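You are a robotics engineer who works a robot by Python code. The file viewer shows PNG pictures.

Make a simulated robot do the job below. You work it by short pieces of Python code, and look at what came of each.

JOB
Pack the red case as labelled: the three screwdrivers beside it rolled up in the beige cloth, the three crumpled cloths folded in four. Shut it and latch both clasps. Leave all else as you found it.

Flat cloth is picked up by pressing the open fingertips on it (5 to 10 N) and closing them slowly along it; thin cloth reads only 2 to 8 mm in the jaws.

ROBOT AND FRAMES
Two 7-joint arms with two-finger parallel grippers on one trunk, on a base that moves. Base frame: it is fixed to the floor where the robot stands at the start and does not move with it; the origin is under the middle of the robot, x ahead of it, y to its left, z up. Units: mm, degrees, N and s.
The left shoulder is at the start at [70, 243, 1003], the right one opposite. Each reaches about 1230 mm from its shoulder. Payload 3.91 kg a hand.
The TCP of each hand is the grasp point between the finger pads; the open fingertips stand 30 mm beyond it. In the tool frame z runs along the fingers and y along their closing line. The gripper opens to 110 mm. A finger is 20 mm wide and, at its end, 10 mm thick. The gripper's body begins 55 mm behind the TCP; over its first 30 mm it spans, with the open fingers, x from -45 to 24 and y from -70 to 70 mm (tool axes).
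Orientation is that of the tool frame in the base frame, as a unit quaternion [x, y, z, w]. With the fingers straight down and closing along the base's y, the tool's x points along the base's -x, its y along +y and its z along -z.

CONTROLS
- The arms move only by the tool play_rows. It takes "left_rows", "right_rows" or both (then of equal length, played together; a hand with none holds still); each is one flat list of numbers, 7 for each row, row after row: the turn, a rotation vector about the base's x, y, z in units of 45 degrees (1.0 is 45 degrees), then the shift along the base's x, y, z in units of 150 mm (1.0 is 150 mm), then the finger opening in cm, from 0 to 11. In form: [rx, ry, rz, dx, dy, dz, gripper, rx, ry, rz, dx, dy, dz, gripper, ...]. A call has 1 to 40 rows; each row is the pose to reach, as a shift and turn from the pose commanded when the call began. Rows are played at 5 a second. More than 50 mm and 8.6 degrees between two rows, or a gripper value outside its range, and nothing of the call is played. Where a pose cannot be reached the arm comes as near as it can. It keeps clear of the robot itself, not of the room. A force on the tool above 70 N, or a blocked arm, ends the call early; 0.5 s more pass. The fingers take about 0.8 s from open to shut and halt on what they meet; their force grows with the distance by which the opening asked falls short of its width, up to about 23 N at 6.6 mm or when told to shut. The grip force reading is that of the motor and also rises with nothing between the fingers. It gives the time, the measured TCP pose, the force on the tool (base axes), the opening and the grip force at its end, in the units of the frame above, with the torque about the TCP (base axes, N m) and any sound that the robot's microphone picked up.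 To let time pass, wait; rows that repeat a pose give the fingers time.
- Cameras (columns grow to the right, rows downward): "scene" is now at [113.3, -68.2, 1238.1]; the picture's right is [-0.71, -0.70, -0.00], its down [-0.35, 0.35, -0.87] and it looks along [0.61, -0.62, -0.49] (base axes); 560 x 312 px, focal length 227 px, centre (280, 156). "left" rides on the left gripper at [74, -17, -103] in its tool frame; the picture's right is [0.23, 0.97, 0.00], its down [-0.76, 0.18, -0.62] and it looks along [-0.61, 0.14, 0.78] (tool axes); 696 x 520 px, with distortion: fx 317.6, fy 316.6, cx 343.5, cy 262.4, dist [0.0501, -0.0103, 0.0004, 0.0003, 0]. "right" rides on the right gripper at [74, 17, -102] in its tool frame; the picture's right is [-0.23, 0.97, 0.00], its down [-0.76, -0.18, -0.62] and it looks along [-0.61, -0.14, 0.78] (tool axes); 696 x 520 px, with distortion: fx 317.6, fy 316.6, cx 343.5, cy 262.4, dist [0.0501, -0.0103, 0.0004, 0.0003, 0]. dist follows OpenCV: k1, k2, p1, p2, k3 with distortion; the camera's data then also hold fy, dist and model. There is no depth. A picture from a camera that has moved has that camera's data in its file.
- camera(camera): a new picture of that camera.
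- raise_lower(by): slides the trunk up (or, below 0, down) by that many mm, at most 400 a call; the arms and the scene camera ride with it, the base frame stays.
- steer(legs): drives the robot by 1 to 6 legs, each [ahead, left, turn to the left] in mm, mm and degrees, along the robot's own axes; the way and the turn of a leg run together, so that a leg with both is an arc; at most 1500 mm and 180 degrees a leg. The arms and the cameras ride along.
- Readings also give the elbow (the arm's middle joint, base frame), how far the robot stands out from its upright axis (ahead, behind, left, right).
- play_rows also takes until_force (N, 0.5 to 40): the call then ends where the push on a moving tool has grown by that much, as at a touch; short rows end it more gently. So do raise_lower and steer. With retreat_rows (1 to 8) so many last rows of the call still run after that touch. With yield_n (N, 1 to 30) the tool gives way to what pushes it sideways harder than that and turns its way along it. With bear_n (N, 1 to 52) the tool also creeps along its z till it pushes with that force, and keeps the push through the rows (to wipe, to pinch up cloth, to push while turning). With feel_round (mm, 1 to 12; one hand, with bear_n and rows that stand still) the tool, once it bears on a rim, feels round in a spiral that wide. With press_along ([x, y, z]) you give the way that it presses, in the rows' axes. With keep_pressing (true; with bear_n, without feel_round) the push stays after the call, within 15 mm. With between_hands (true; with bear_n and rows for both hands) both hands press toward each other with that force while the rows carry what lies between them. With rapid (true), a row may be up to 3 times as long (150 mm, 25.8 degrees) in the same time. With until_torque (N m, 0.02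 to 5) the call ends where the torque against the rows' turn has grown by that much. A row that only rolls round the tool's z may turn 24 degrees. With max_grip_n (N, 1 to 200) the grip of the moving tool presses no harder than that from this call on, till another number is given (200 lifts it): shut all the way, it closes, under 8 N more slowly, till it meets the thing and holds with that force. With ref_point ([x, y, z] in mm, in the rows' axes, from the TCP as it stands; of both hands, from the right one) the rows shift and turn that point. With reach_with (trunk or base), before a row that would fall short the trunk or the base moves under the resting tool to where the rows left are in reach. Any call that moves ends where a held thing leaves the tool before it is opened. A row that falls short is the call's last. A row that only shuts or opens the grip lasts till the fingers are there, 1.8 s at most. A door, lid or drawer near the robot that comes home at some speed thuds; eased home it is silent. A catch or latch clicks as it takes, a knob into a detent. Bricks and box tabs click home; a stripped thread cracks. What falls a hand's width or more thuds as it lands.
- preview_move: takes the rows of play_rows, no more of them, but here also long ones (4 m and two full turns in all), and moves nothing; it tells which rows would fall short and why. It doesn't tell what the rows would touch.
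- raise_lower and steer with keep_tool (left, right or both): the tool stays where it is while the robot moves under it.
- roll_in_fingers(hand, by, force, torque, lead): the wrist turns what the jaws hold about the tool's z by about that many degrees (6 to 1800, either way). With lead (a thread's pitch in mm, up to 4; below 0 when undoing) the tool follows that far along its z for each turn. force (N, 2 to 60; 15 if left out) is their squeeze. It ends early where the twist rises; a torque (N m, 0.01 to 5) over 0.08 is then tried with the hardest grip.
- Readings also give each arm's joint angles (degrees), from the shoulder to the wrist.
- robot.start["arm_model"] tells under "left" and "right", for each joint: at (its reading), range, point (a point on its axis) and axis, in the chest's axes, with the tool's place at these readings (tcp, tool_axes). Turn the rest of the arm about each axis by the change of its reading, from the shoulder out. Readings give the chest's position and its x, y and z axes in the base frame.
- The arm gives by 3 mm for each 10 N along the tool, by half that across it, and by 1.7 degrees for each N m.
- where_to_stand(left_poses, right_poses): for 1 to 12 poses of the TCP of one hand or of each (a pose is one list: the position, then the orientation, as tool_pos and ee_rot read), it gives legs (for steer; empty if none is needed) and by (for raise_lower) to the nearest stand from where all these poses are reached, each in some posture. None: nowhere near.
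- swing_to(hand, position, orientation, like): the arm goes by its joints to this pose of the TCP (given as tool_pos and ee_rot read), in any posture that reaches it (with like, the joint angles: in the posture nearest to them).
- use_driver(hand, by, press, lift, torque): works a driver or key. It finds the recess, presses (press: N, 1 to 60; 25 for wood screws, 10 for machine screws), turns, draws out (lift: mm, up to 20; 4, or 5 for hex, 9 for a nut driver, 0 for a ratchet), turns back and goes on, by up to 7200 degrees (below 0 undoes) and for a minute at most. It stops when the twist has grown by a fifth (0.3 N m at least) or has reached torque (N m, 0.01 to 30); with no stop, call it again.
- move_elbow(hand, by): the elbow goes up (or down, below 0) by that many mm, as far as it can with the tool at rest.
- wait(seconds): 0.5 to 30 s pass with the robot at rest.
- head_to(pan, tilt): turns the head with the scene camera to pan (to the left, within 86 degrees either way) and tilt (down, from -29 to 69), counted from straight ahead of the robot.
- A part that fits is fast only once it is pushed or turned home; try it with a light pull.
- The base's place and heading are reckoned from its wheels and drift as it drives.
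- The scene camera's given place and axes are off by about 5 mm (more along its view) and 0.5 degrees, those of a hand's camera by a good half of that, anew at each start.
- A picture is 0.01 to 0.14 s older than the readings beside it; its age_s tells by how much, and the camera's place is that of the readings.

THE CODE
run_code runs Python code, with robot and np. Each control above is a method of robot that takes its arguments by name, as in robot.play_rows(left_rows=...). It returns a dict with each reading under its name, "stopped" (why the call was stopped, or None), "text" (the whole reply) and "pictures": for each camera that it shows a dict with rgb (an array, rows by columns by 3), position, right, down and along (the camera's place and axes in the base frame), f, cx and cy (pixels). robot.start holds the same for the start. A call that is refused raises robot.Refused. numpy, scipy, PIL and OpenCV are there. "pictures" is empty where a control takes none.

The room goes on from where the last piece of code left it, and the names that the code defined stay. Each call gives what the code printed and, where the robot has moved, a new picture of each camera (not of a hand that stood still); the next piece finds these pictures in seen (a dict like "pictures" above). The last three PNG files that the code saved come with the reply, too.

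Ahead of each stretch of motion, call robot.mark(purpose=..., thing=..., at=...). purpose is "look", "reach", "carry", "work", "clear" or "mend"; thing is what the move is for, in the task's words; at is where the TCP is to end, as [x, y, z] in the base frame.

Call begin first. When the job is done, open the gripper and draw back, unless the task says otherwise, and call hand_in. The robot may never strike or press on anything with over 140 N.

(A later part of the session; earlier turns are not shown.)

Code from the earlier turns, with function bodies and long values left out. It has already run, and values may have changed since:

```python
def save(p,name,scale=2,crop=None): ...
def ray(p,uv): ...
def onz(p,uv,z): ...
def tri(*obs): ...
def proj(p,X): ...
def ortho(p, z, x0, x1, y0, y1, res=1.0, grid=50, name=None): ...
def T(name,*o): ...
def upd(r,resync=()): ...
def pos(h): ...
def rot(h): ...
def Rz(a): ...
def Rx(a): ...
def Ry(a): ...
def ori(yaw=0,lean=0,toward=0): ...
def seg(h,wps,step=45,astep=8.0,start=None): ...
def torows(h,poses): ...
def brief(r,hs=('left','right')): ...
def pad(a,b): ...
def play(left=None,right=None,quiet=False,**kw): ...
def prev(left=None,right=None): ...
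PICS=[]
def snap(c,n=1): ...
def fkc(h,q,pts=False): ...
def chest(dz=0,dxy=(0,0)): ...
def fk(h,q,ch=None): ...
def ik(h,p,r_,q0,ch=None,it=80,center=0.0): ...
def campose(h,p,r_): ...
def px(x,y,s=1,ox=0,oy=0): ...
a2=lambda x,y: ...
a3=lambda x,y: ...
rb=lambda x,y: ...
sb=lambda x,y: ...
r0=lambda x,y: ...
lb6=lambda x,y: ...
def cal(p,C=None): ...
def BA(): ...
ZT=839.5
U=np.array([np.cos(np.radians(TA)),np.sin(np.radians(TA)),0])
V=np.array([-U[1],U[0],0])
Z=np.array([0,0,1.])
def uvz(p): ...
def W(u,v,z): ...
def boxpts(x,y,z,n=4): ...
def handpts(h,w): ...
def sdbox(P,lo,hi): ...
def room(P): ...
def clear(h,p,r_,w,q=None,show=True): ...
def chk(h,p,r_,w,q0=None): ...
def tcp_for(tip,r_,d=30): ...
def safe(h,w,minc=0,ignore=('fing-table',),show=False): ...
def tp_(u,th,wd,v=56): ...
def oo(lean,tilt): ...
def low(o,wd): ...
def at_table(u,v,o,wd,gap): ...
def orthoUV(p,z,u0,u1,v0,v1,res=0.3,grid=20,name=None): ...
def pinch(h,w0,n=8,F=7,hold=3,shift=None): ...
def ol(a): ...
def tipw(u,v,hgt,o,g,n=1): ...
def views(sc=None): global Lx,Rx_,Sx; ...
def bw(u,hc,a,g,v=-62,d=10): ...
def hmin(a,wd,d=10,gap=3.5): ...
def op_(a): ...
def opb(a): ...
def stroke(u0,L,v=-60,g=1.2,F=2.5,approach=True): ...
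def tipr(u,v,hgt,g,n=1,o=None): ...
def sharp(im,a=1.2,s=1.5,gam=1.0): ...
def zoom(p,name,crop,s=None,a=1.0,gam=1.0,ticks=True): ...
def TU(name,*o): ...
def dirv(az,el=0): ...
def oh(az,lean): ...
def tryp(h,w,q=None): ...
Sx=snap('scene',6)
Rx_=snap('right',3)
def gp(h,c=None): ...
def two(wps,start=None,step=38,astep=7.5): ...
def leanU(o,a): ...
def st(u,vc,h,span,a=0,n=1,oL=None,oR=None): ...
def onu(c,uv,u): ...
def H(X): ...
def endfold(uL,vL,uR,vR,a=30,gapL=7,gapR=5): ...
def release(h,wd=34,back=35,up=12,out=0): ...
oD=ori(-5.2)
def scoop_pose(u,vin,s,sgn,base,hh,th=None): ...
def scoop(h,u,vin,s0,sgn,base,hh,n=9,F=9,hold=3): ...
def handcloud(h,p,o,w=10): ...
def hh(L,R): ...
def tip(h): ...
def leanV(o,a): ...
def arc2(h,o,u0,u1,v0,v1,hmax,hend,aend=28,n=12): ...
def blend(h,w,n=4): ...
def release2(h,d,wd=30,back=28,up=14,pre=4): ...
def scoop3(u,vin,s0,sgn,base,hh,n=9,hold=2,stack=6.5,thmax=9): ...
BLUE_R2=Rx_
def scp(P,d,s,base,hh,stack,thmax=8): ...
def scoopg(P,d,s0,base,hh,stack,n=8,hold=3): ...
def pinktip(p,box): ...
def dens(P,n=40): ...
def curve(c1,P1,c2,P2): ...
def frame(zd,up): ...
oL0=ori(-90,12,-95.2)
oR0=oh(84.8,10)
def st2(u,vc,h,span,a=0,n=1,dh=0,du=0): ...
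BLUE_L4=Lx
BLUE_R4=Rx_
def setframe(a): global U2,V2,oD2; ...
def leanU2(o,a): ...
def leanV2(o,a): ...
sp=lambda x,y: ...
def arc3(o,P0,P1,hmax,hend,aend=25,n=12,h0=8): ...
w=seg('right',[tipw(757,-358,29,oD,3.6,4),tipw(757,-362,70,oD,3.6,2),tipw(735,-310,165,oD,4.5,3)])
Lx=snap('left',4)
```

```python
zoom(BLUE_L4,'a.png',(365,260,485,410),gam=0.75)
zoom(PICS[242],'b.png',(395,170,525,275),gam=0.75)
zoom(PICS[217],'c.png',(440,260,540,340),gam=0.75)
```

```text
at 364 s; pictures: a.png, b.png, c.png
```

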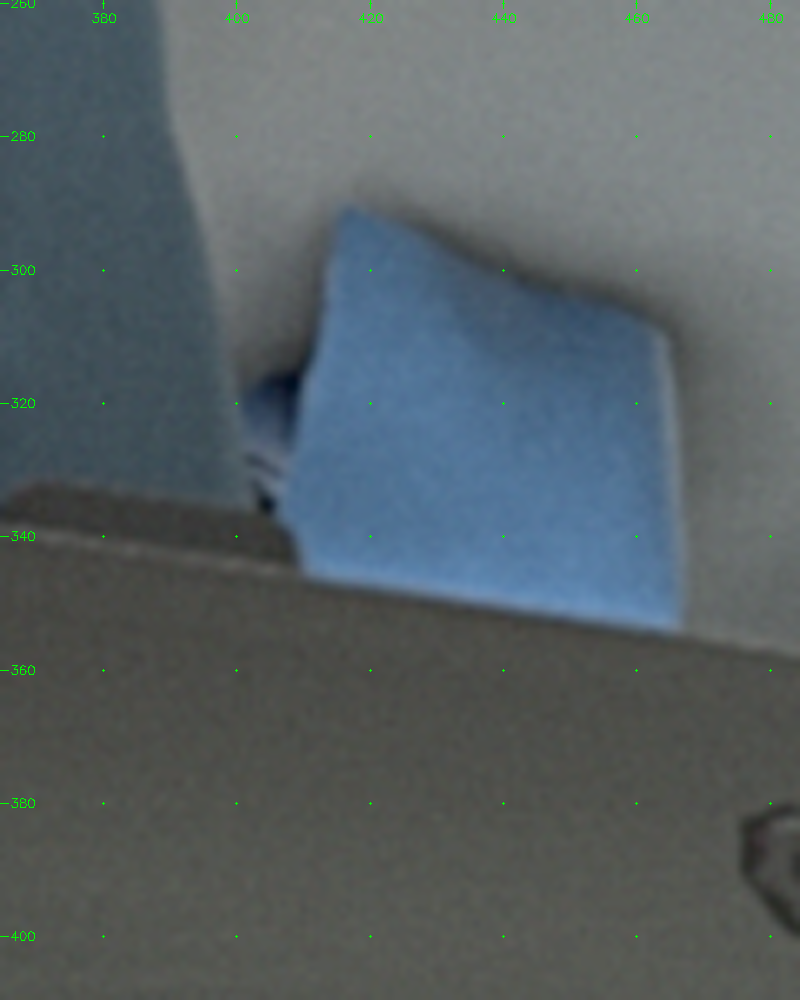

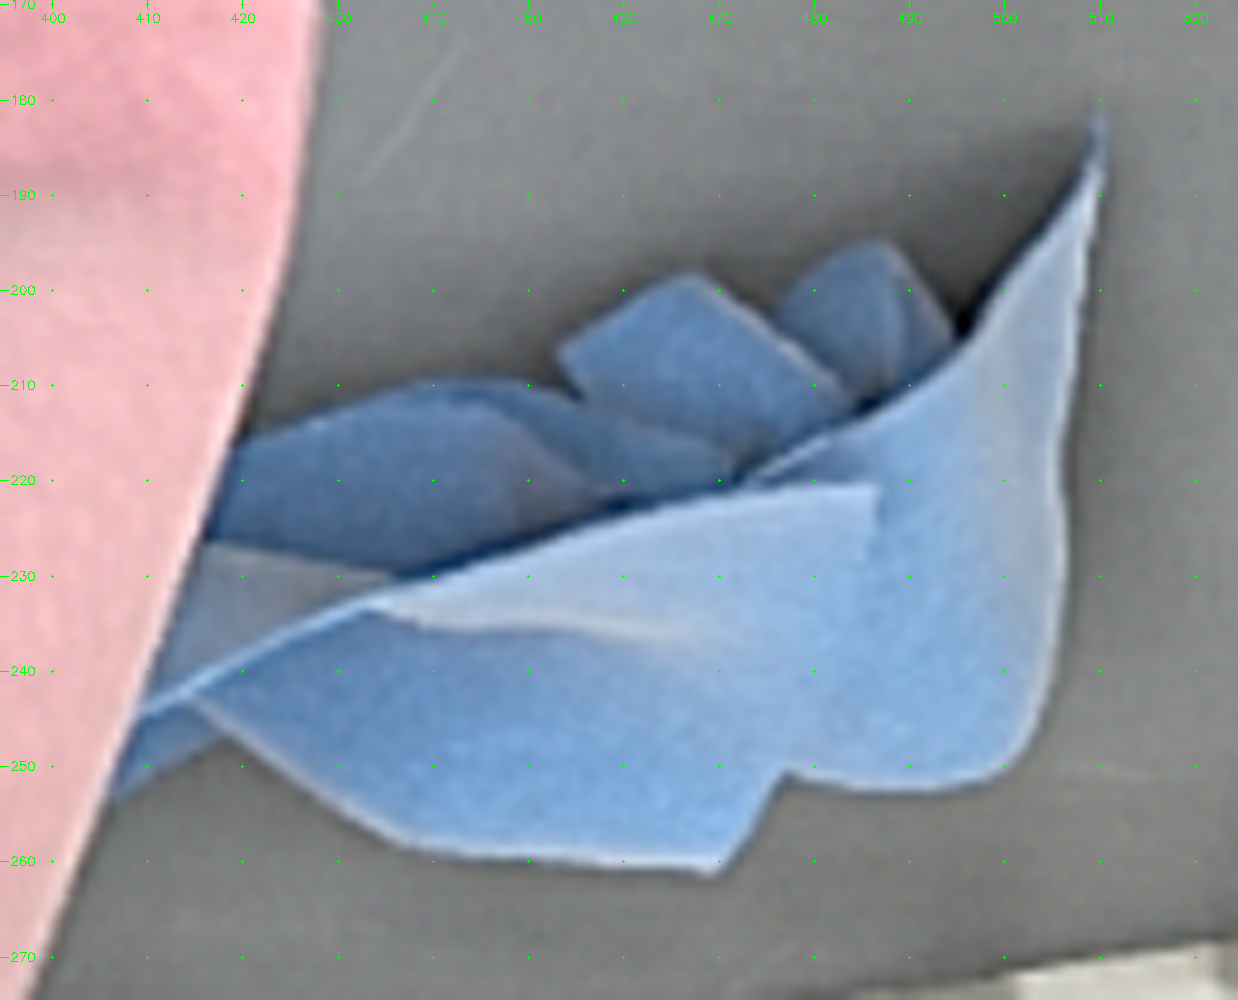

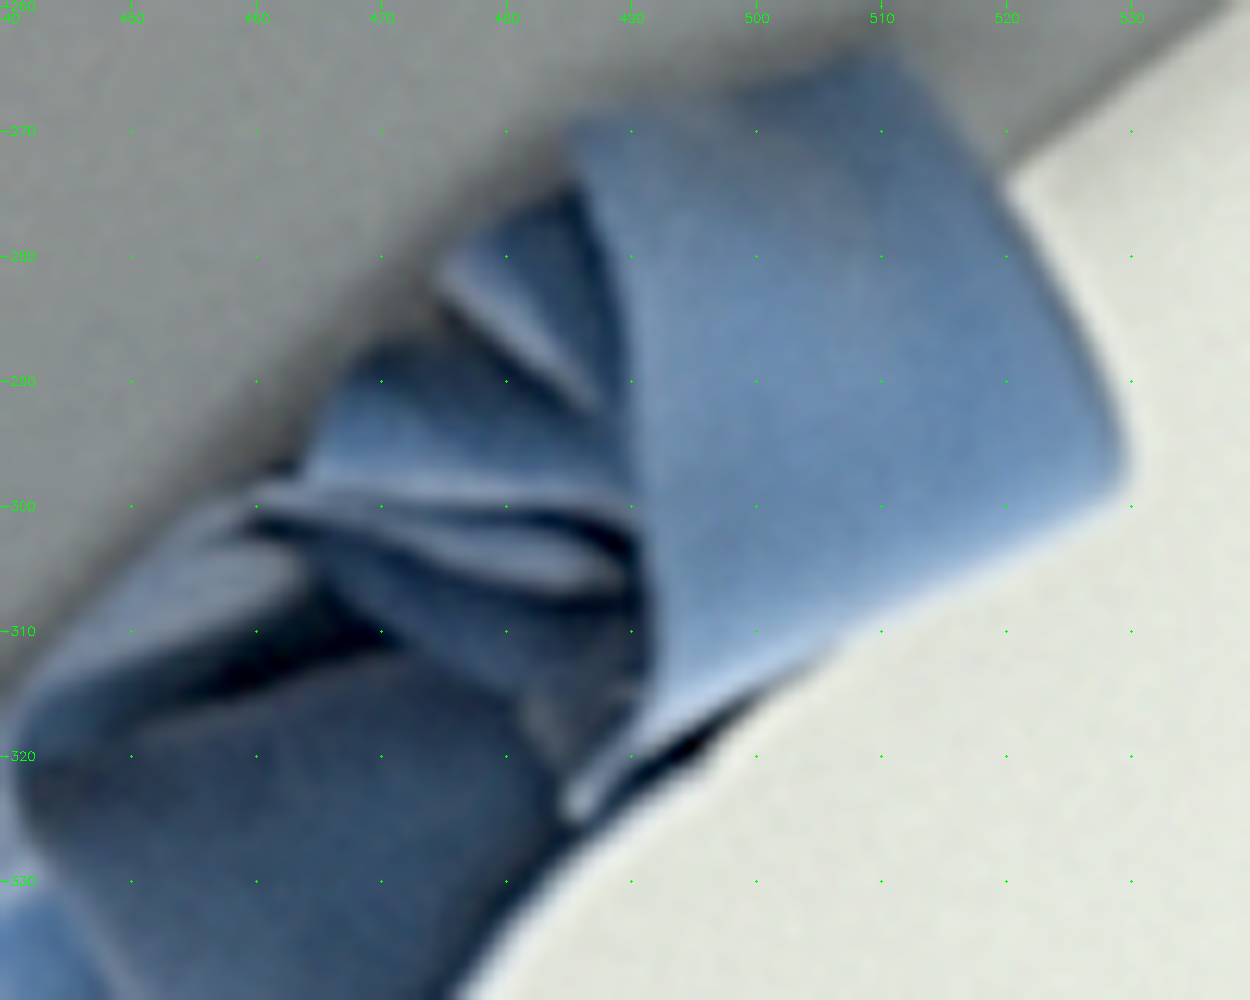

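```python
zoom(BLUE_R4,'a.png',(0,130,240,300),gam=0.75)
zoom(BLUE_R2,'b.png',(390,175,530,300),gam=0.75)
zoom(PICS[218],'c.png',(0,140,130,250),gam=0.75)
```

```text
at 364 s; pictures: a.png, b.png, c.png
```

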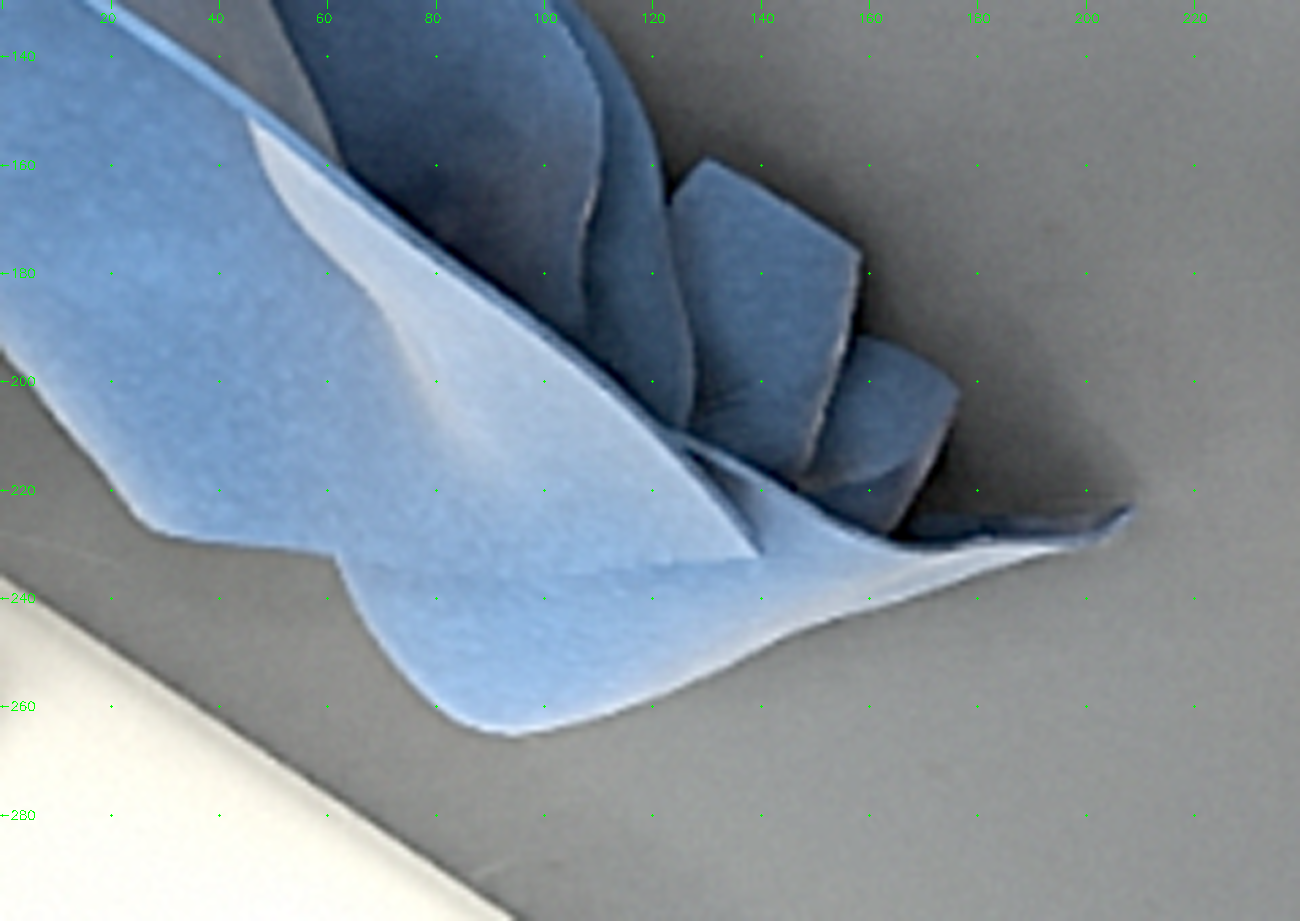

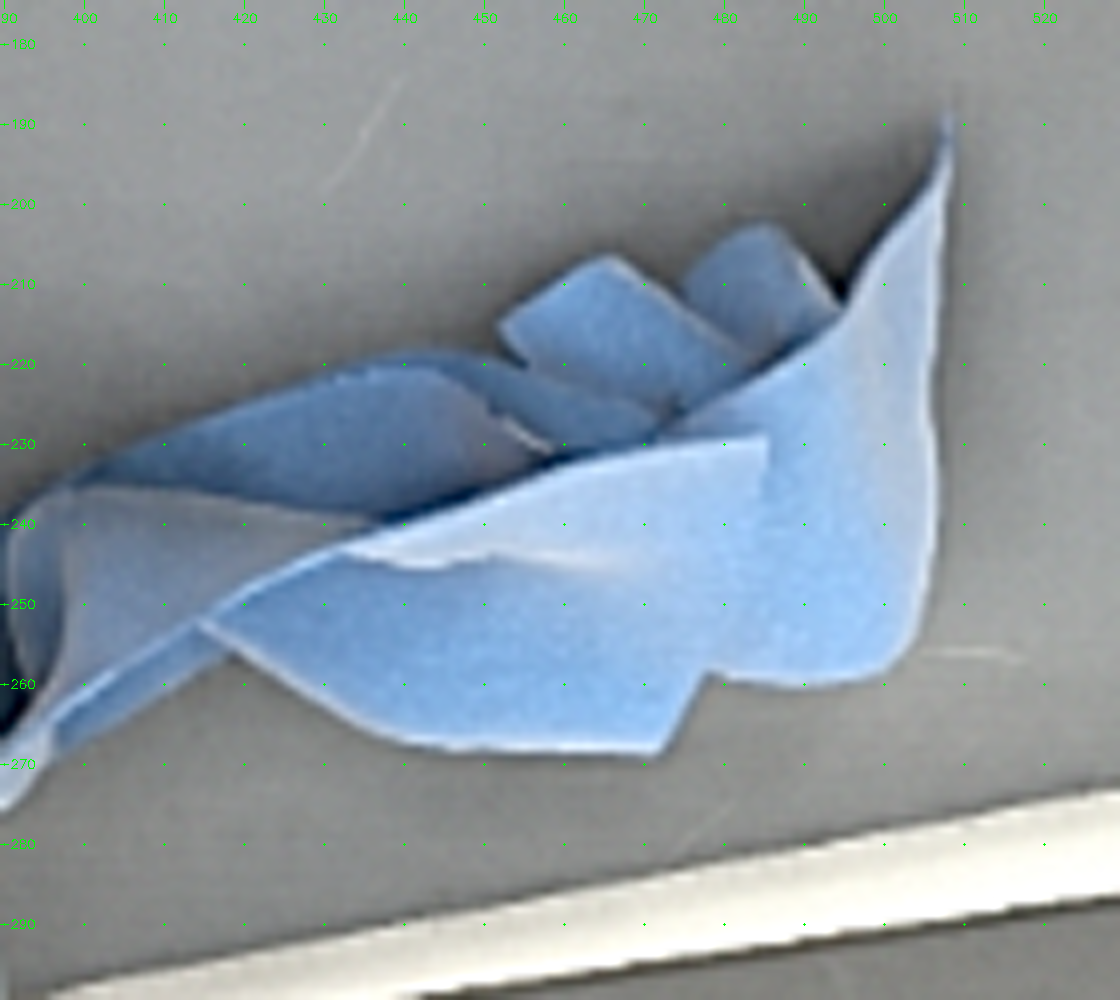

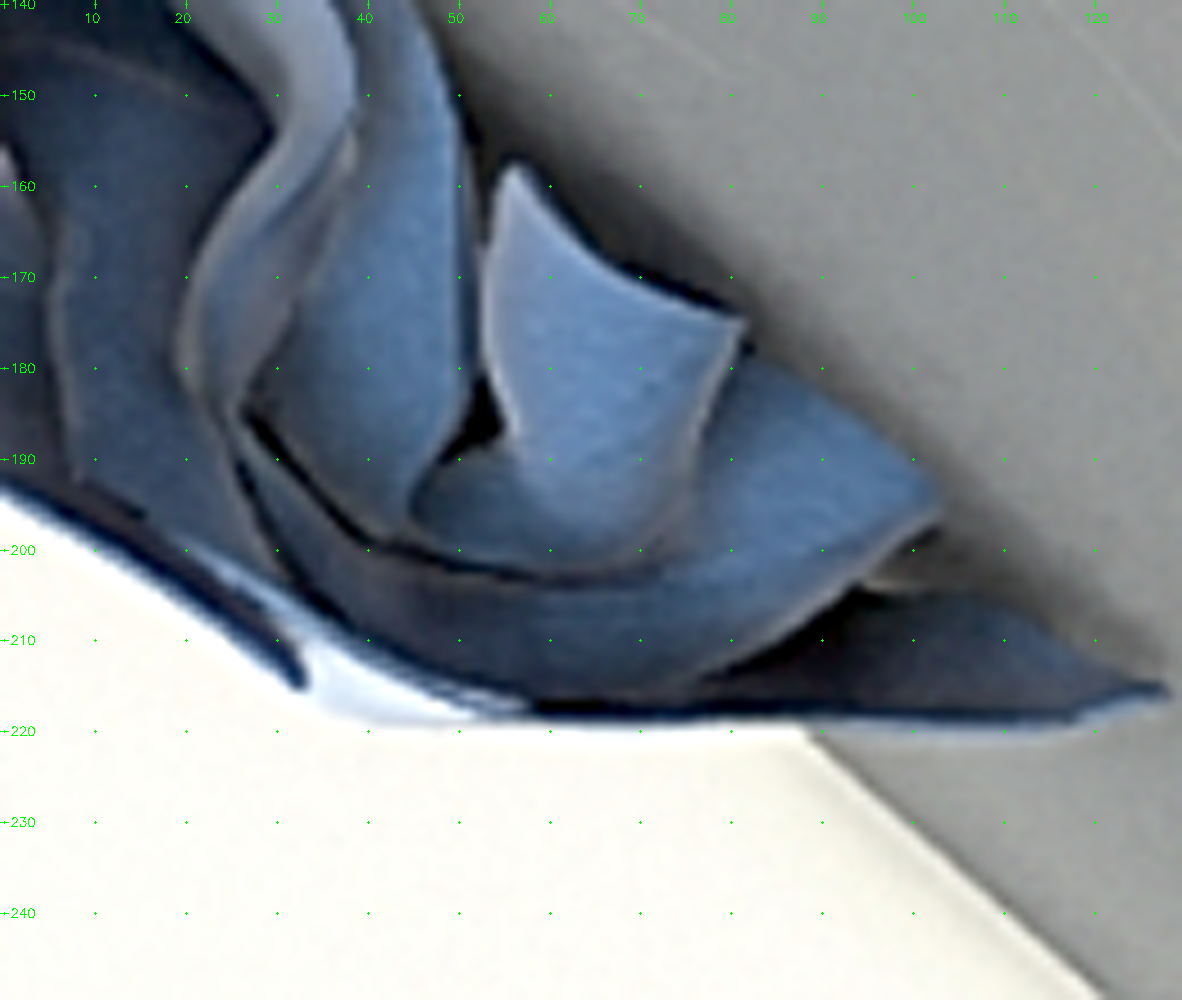

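```python
P242=PICS[242]
TU('A',(Lx,(325.3,171)),(P242,(510,182)))
TU('A4',(BLUE_L4,(416,291)),(BLUE_R4,(208,223.5)))
TU('T',(Lx,(250.5,227)),(P242,(486.5,221)))
TU('F2',(BLUE_R4,(176,203)),(PICS[218],(102,195)))
TU('F2b',(P242,(487.5,195)),(PICS[217],(474,281)))
TU('F1',(BLUE_R4,(158,177)),(PICS[218],(81,175)))
for px in [(416,291),(430,296),(440,301),(450,304),(460,307),(464,310)]: print(px,H(onz(BLUE_L4,px,ZT+4)))
for px in [(323,185),(321,205),(322,222),(325,237),(320,254)]: print('L',px,H(onz(Lx,px,ZT+4)))
print('upper edge')
curve(Lx,[(318,179),(308,186),(298,190.5),(277,205),(245,214),(230,222)],P242,[(510,182),(506,191),(500,198),(495,206),(487,212),(480,216),(472,220.5)])
```

```text
A uvh [8.83e+02 5.15e+01 6.00e-01] [1.7, 1.7]
A4 uvh [882.2  48.7   5.2] [1.2, 1.2]
T uvh [894.7   8.5  53.5] [1.4, 1.4]
F2 uvh [895.5  25.9   3.9] [0.5, 0.5]
F2b uvh [887.6  23.7   5.3] [2.1, 2.1]
F1 uvh [893.1   2.4   5.3] [0.2, 0.2]
(416, 291) [881.6  48.    4. ]
(430, 296) [897.9  47.3   4. ]
(440, 301) [911.   44.6   4. ]
(450, 304) [922.4  45.    4. ]
(460, 307) [933.9  45.4   4. ]
(464, 310) [940.3  42.8   4. ]
L (323, 185) [893.5  49.    4. ]
L (321, 205) [909.3  46.5   4. ]
L (322, 222) [923.9  46.3   4. ]
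L (325, 237) [937.8  47.8   4. ]
L (320, 254) [954.7  42.6   4. ]
upper edge
   [887.9  46.1   6.5] [0.0, 0.0]
   [889.9  39.4  12.7] [0.1, 0.1]
   [889.5  33.5  20. ] [0.1, 0.1]
   [894.8  20.3  29.9] [0.0, 0.0]
   [894.1   2.6  41.8] [0.1, 0.1]
   [894.6  -5.   47.4] [1.5, 1.5]
at 364 s; pictures: none, as the robot has not moved
```

```python
for i in range(180,218):
    p=PICS[i]
    if p['cam']!='scene':
        z=p['tr'].apply([0,0,1]);y=p['tr'].apply([0,1,0])
        print(i,p['cam'],H(p['tp']+30*z),'z',uvz(z).round(2),'y',uvz(y).round(2),p['w'])
print(oL0.apply([0,0,1]),oR0.apply([0,0,1]))
```

```text
180 left [746.5 257.  113.7] z [-0. -0. -1.] y [ 0.91  0.42 -0.  ] 36.0
182 left [746.7 192.2  73.8] z [-0. -0. -1.] y [-0.71  0.71 -0.  ] 36.0
183 left [734.9 257.1   2.7] z [ 0. -0. -1.] y [ 0.6  0.8 -0. ] 48.8
184 left [7.344e+02 2.570e+02 4.000e-01] z [ 0.  0. -1.] y [0.6 0.8 0. ] 8.6
185 left [741.7 242.9  78.3] z [ 0.  0. -1.] y [0.68 0.73 0.  ] 8.9
187 left [715.4 170.3 467.5] z [-0.  0. -1.] y [ 1.    0.06 -0.  ] 3.0
188 right [669.9 -80.  273.6] z [-0.05  0.98 -0.17] y [-1.   -0.05 -0.  ] 60.1
190 left [715.4 170.3 467.5] z [-0.  0. -1.] y [ 1.    0.06 -0.  ] 3.0
191 right [669.9 -80.  273.6] z [-0.05  0.98 -0.17] y [-1.   -0.05 -0.  ] 60.1
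193 left [699.9 166.1 463.1] z [ 0.  0. -1.] y [-0.95  0.33 -0.  ] 2.6
194 right [625.5   4.5 296.2] z [ 0.54  0.83 -0.17] y [-0.84  0.54 -0.  ] 60.1
196 left [699.9 166.1 463.1] z [ 0.  0. -1.] y [-0.95  0.33 -0.  ] 2.6
197 right [625.5   4.5 296.2] z [ 0.54  0.83 -0.17] y [-0.84  0.54 -0.  ] 60.1
199 left [699.9 166.1 463.1] z [ 0.  0. -1.] y [-0.95  0.33 -0.  ] 2.6
200 left [699.9 166.1 463.1] z [ 0.  0. -1.] y [-0.95  0.33 -0.  ] 2.6
201 left [699.9 166.1 463.1] z [ 0.  0. -1.] y [-0.95  0.33 -0.  ] 2.6
202 left [699.9 166.1 463.1] z [ 0.  0. -1.] y [-0.95  0.33 -0.  ] 2.6
203 left [699.9 166.1 463.1] z [ 0.  0. -1.] y [-0.95  0.33 -0.  ] 2.6
204 left [699.9 166.1 463.1] z [ 0.  0. -1.] y [-0.95  0.33 -0.  ] 2.6
205 left [699.9 166.1 463.1] z [ 0.  0. -1.] y [-0.95  0.33 -0.  ] 2.6
206 right [625.5   4.5 296.2] z [ 0.54  0.83 -0.17] y [-0.84  0.54 -0.  ] 60.1
208 left [700.1 166.5 462.6] z [ 0.  0. -1.] y [-0.95  0.33 -0.  ] 2.6
209 right [744.9 127.2 287.1] z [ 0.57  0.8  -0.18] y [-0.8   0.49 -0.35] 2.0
211 left [545.4 182.2 258.4] z [ 0.   -0.21 -0.98] y [ 1.    0.09 -0.02] 2.6
212 right [545.7  -0.6 250.3] z [ 0.01  0.18 -0.98] y [-1.   -0.   -0.01] 2.0
214 left [770.  191.8  93.9] z [-0.09 -0.21 -0.97] y [ 0.99  0.08 -0.11] 2.6
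215 right [769.7  -0.8  95.9] z [-0.08  0.18 -0.98] y [-1.   -0.01  0.08] 2.0
217 left [632.1 187.8  13.7] z [ 0.49 -0.21 -0.85] y [0.87 0.09 0.48] 2.6
[-0.01884357 -0.20705601 -0.9781476 ] [ 0.01573818  0.17293351 -0.98480775]
at 364 s; pictures: none, as the robot has not moved
```

```python
oB=ori(-95.2)
wg=scoopg((917,47),U,42,oB,4.5,1.8,n=8,hold=4)
p0,o0,g0=wg[0]
L=seg('left',[(p0+Z*62-V*2,oB,4.2),(p0+Z*30-V*7,o0,4.2,2),(p0+Z*12-V*4,o0,4.2,2),(p0+Z*2,o0,4.2,2)])
R=seg('right',[tipw(700,-250,235,ori(30,25,30),5.0),tipw(670,-90,280,oh(86,80),6.0)])
n=max(len(L),len(R))
safe('left',L+wg);safe('right',R);print(hh(L,R),len(L),len(R))
assert hh(L,R)[0]>10
robot.mark(purpose='reach',thing='blue cloth corner',at=p0.round().tolist())
r=play(left=L,right=R)
print(tip('left'))
views((270,120,350,170));save(Sx,'b.png',12,(260,115,350,170))
zoom(Lx,'c.png',(240,120,480,320),gam=0.8)
```

```text
left rows 29 worst ('body-wall', np.float64(65.88443366333604), 27) ikerr 0.4 qend [  93.   17. -103.   76.   88.  -74.  -35.]
right rows 16 worst ('fing-case', np.float64(74.44980438723894), 0) ikerr 0.1 qend [ 72.  67. -67. 120. 149. -39. -62.]
(159, 15) 16 16
t 368.9 stopped: None
  left [894.6, -35.4, 875.5] F [-0.2, 0.1, 1.1] w 42.9 gf 0.1 q [92.1, 17.0, -101.6, 76.0, 93.0, -78.4, -36.8] elb [598.0, 366.0, 1150.0]
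  right [657.0, -179.5, 1123.7] F [0.3, -0.2, 0.6] w 61.1 gf 0.1 q [72.1, 66.8, -66.8, 119.8, 149.3, -39.4, -62.0] elb [307.0, -726.0, 1077.0]
  > left joints allow a turn about the tool's z of: [130.0, -210.0]
  > right joints allow a turn about the tool's z of: [240.0, -140.0]
[896.   47.    5.8]
at 369 s; pictures: scene, right, left, a.png, b.png, c.png
```

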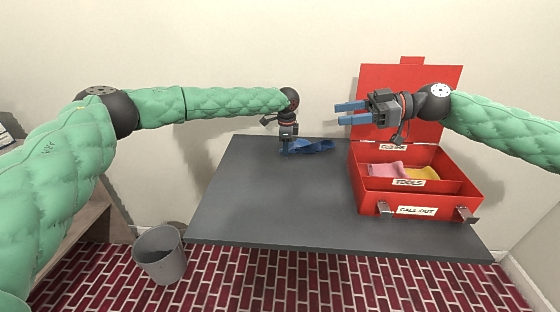

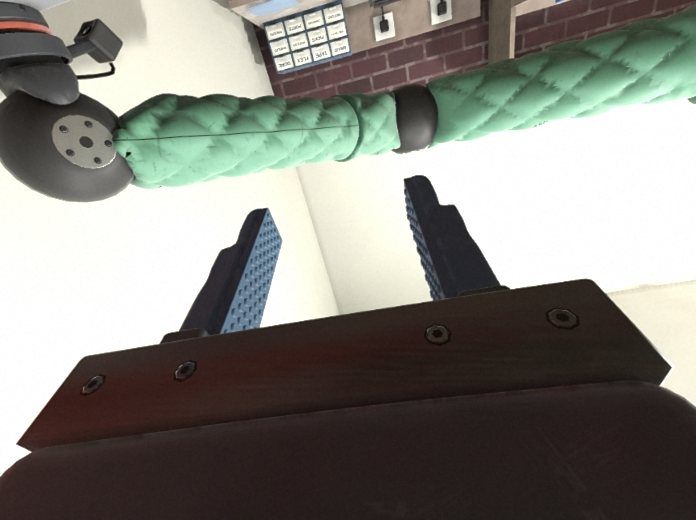

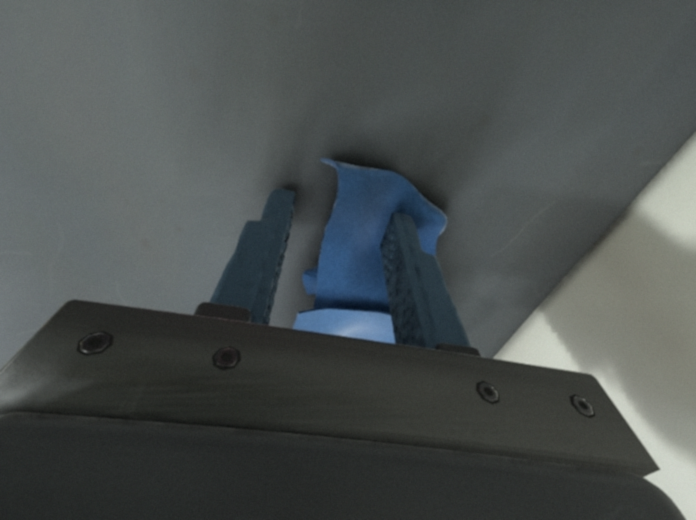

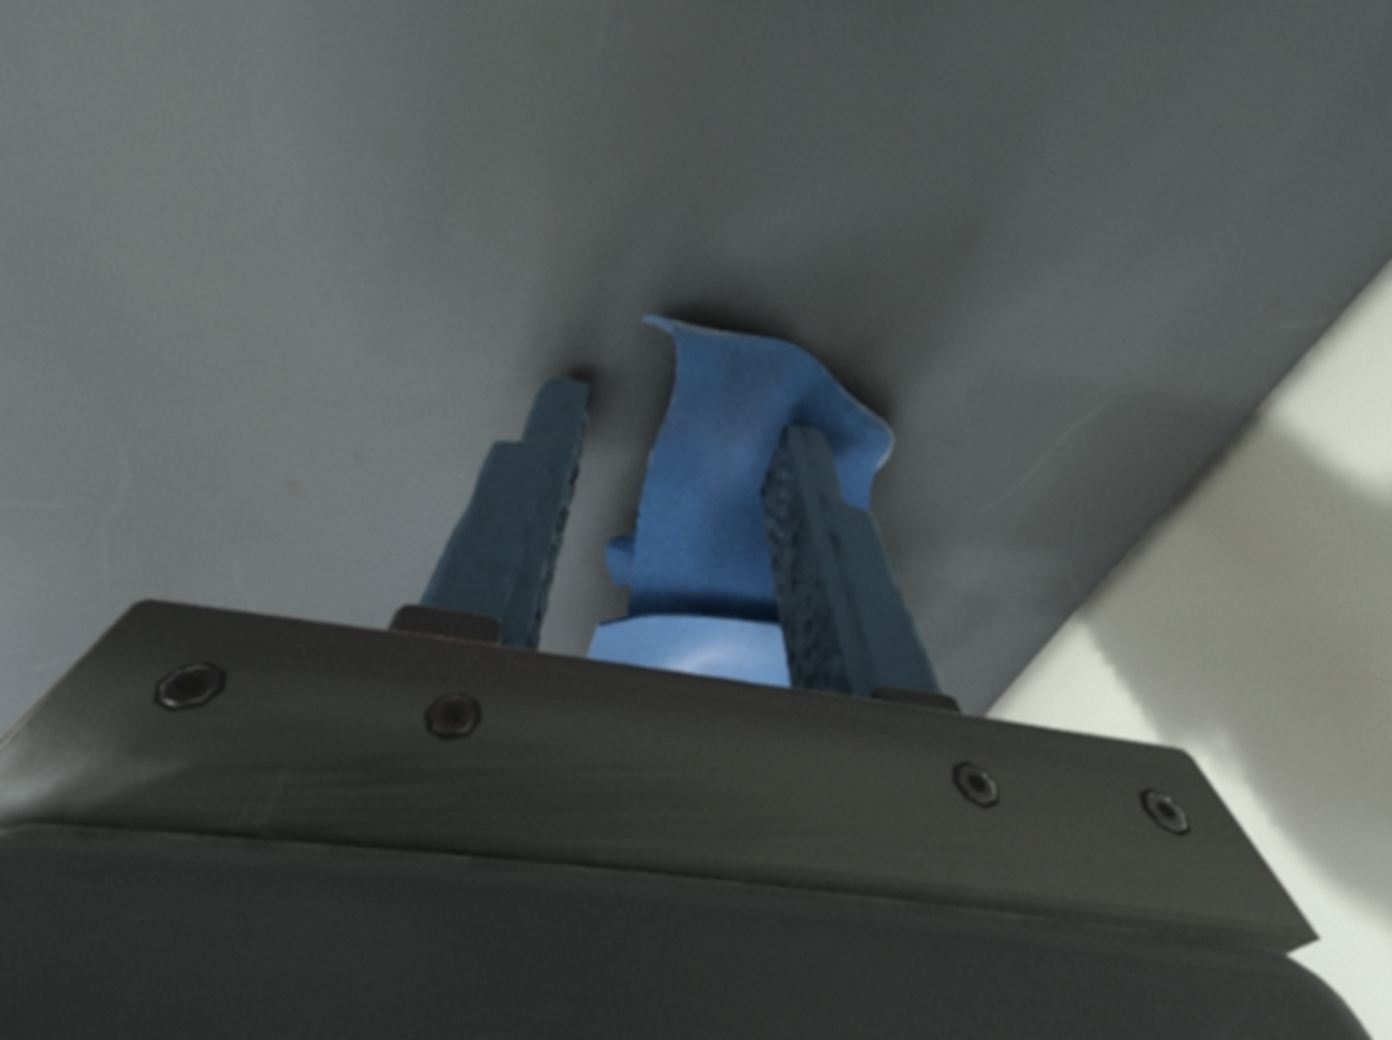

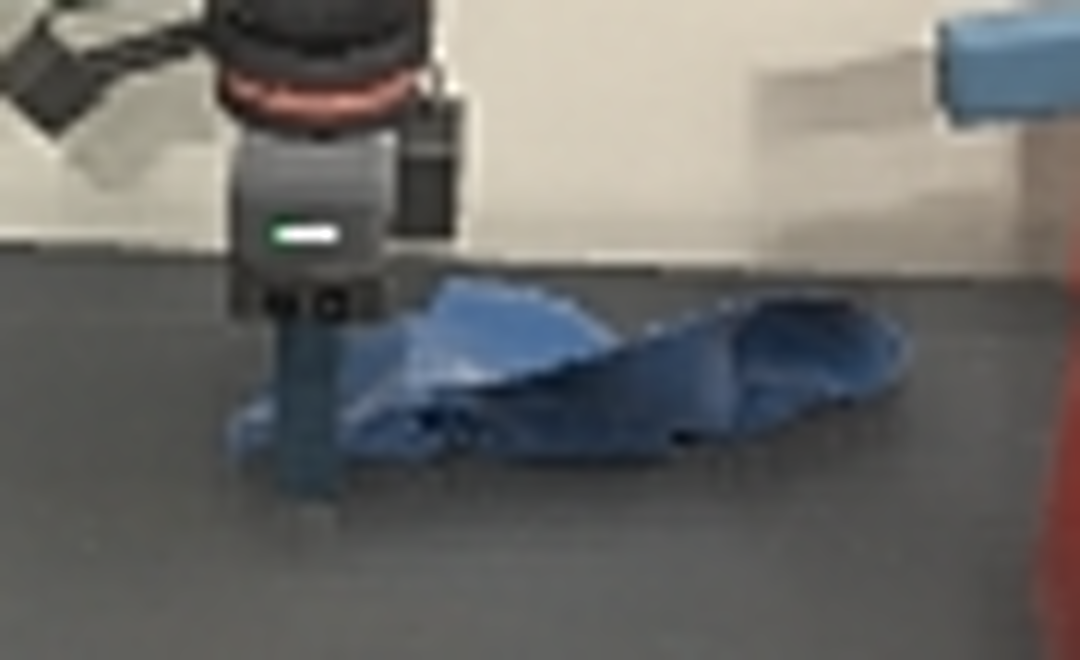

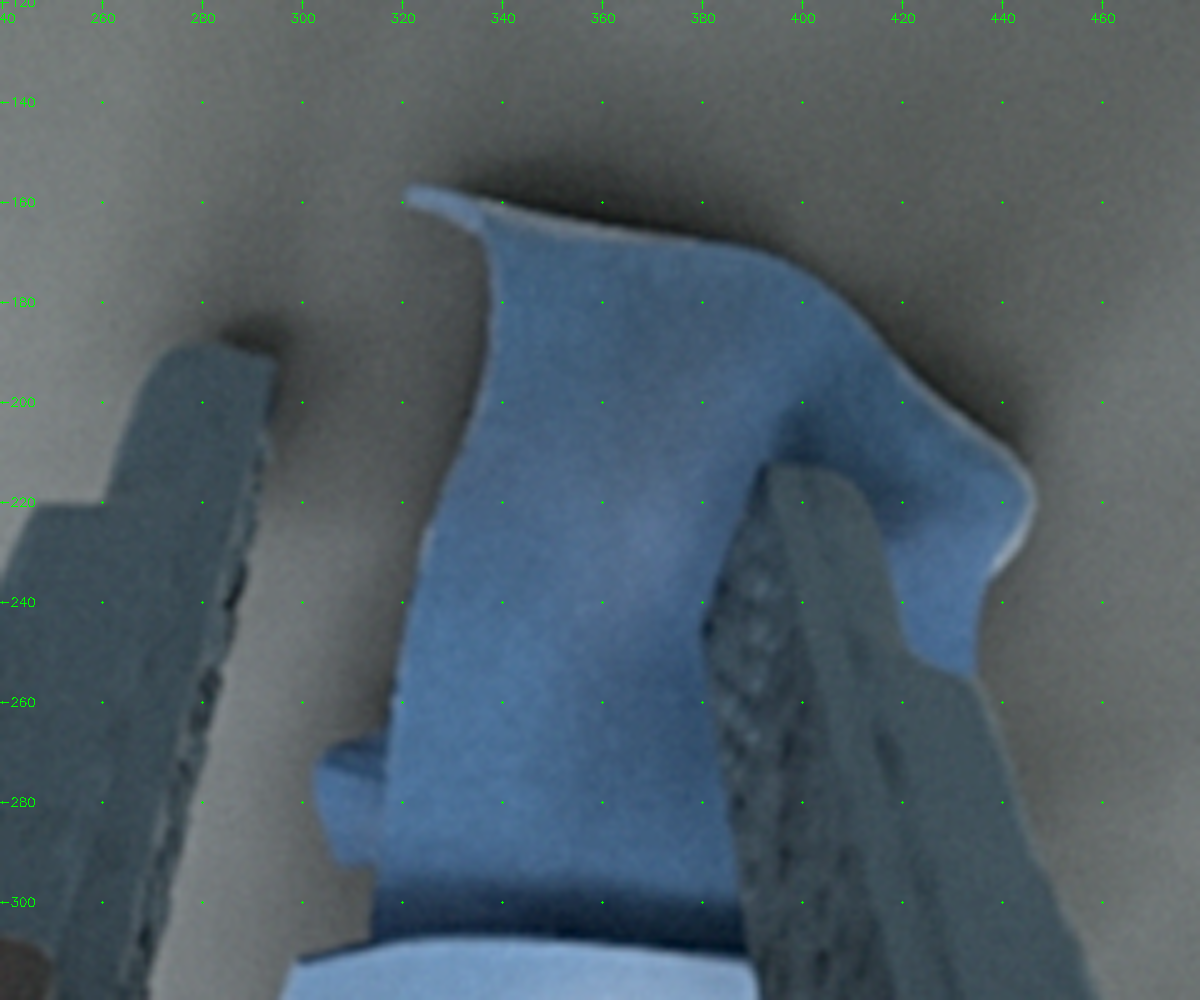

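```python
for hh_ in (2,8,14):
    print(hh_,[H(onz(Lx,px,ZT+hh_))[:2].tolist() for px in [(321,158),(337,166),(338,190),(325,230),(360,166),(395,171),(445,217),(303,275)]])
TU('A',(Lx,(321,158)),(Sx,(279,152.5)))
zoom(Sx,'b.png',(270,130,310,162),gam=0.7)
print(H(pos('left')+rot('left').apply([0,0,30])))
```

```text
2 [[880.2, 67.6], [887.6, 65.6], [890.5, 54.5], [888.7, 31.6], [897.6, 67.7], [913.5, 68.6], [945.6, 50.9], [882.2, -0.6]]
8 [[879.9, 69.9], [887.0, 67.9], [889.7, 57.3], [888.0, 35.5], [896.5, 69.9], [911.7, 70.9], [942.4, 54.0], [881.8, 4.7]]
14 [[879.6, 72.1], [886.4, 70.3], [889.0, 60.2], [887.3, 39.4], [895.4, 72.2], [909.9, 73.1], [939.2, 57.0], [881.4, 10.0]]
A uvh [878.   79.1  24.5] [3.0, 3.0]
[895.3  45.8   6. ]
at 369 s; pictures: b.png
```

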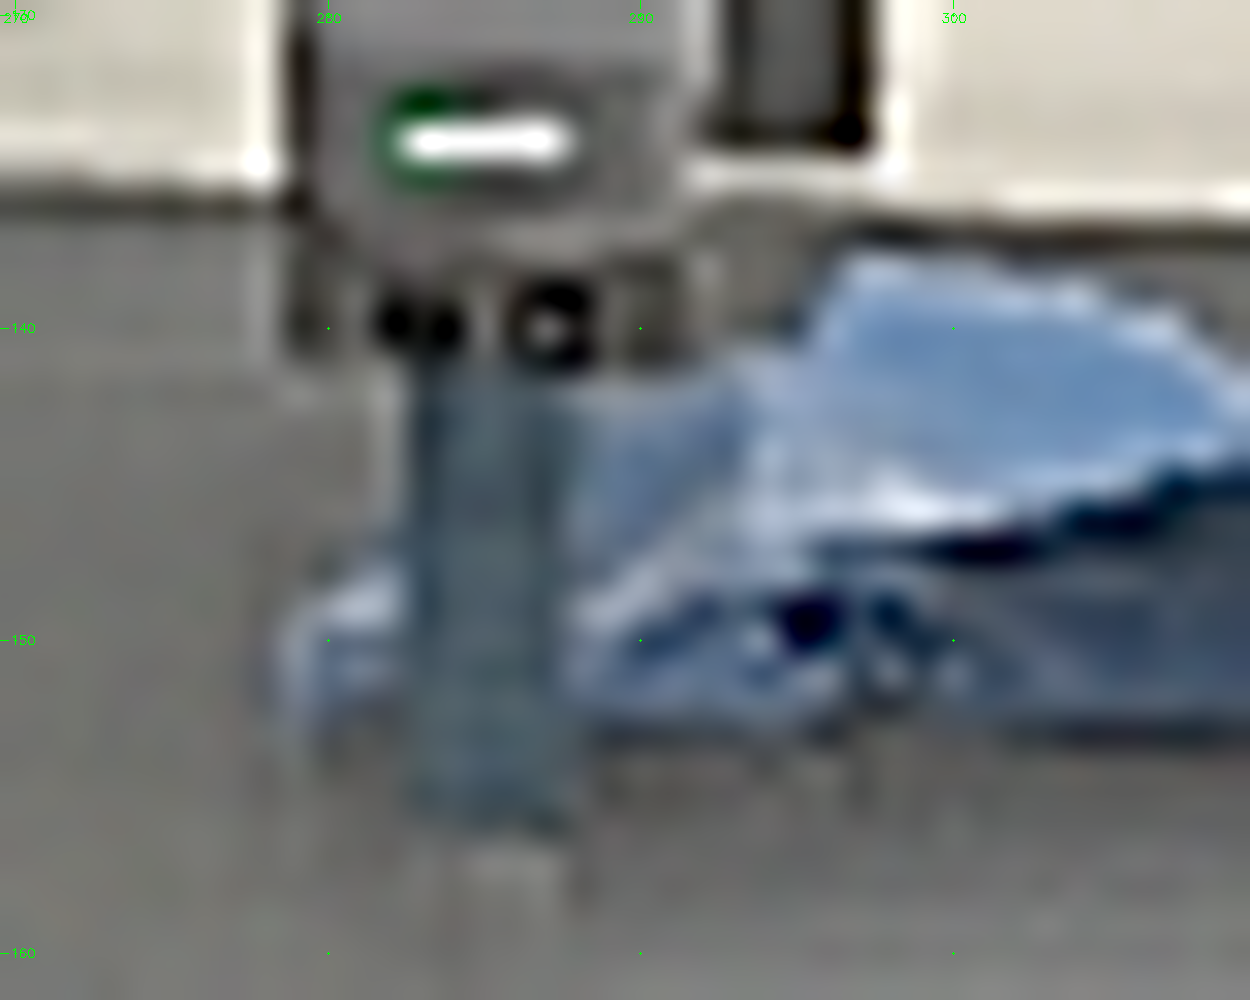

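```python
wg=scoopg((917,49),U,42,oB,4.5,1.8,n=8,hold=4)
r=play(left=wg,bear_n=7)
print(tip('left'))
views();zoom(Sx,'b.png',(260,115,350,170),gam=0.8)
zoom(Lx,'c.png',(240,120,480,320),gam=0.8)
```

```text
t 372.1 stopped: None
  left [912.2, -35.0, 872.6] F [-0.7, -0.2, 4.8] w 9.9 gf 22.1 q [91.9, 17.4, -101.9, 76.5, 87.7, -74.3, -35.3] elb [597.0, 370.0, 1148.0]
  > left joints allow a turn about the tool's z of: [130.0, -210.0]
[916.   47.7   3.4]
at 372 s; pictures: scene, left, a.png, b.png, c.png
```

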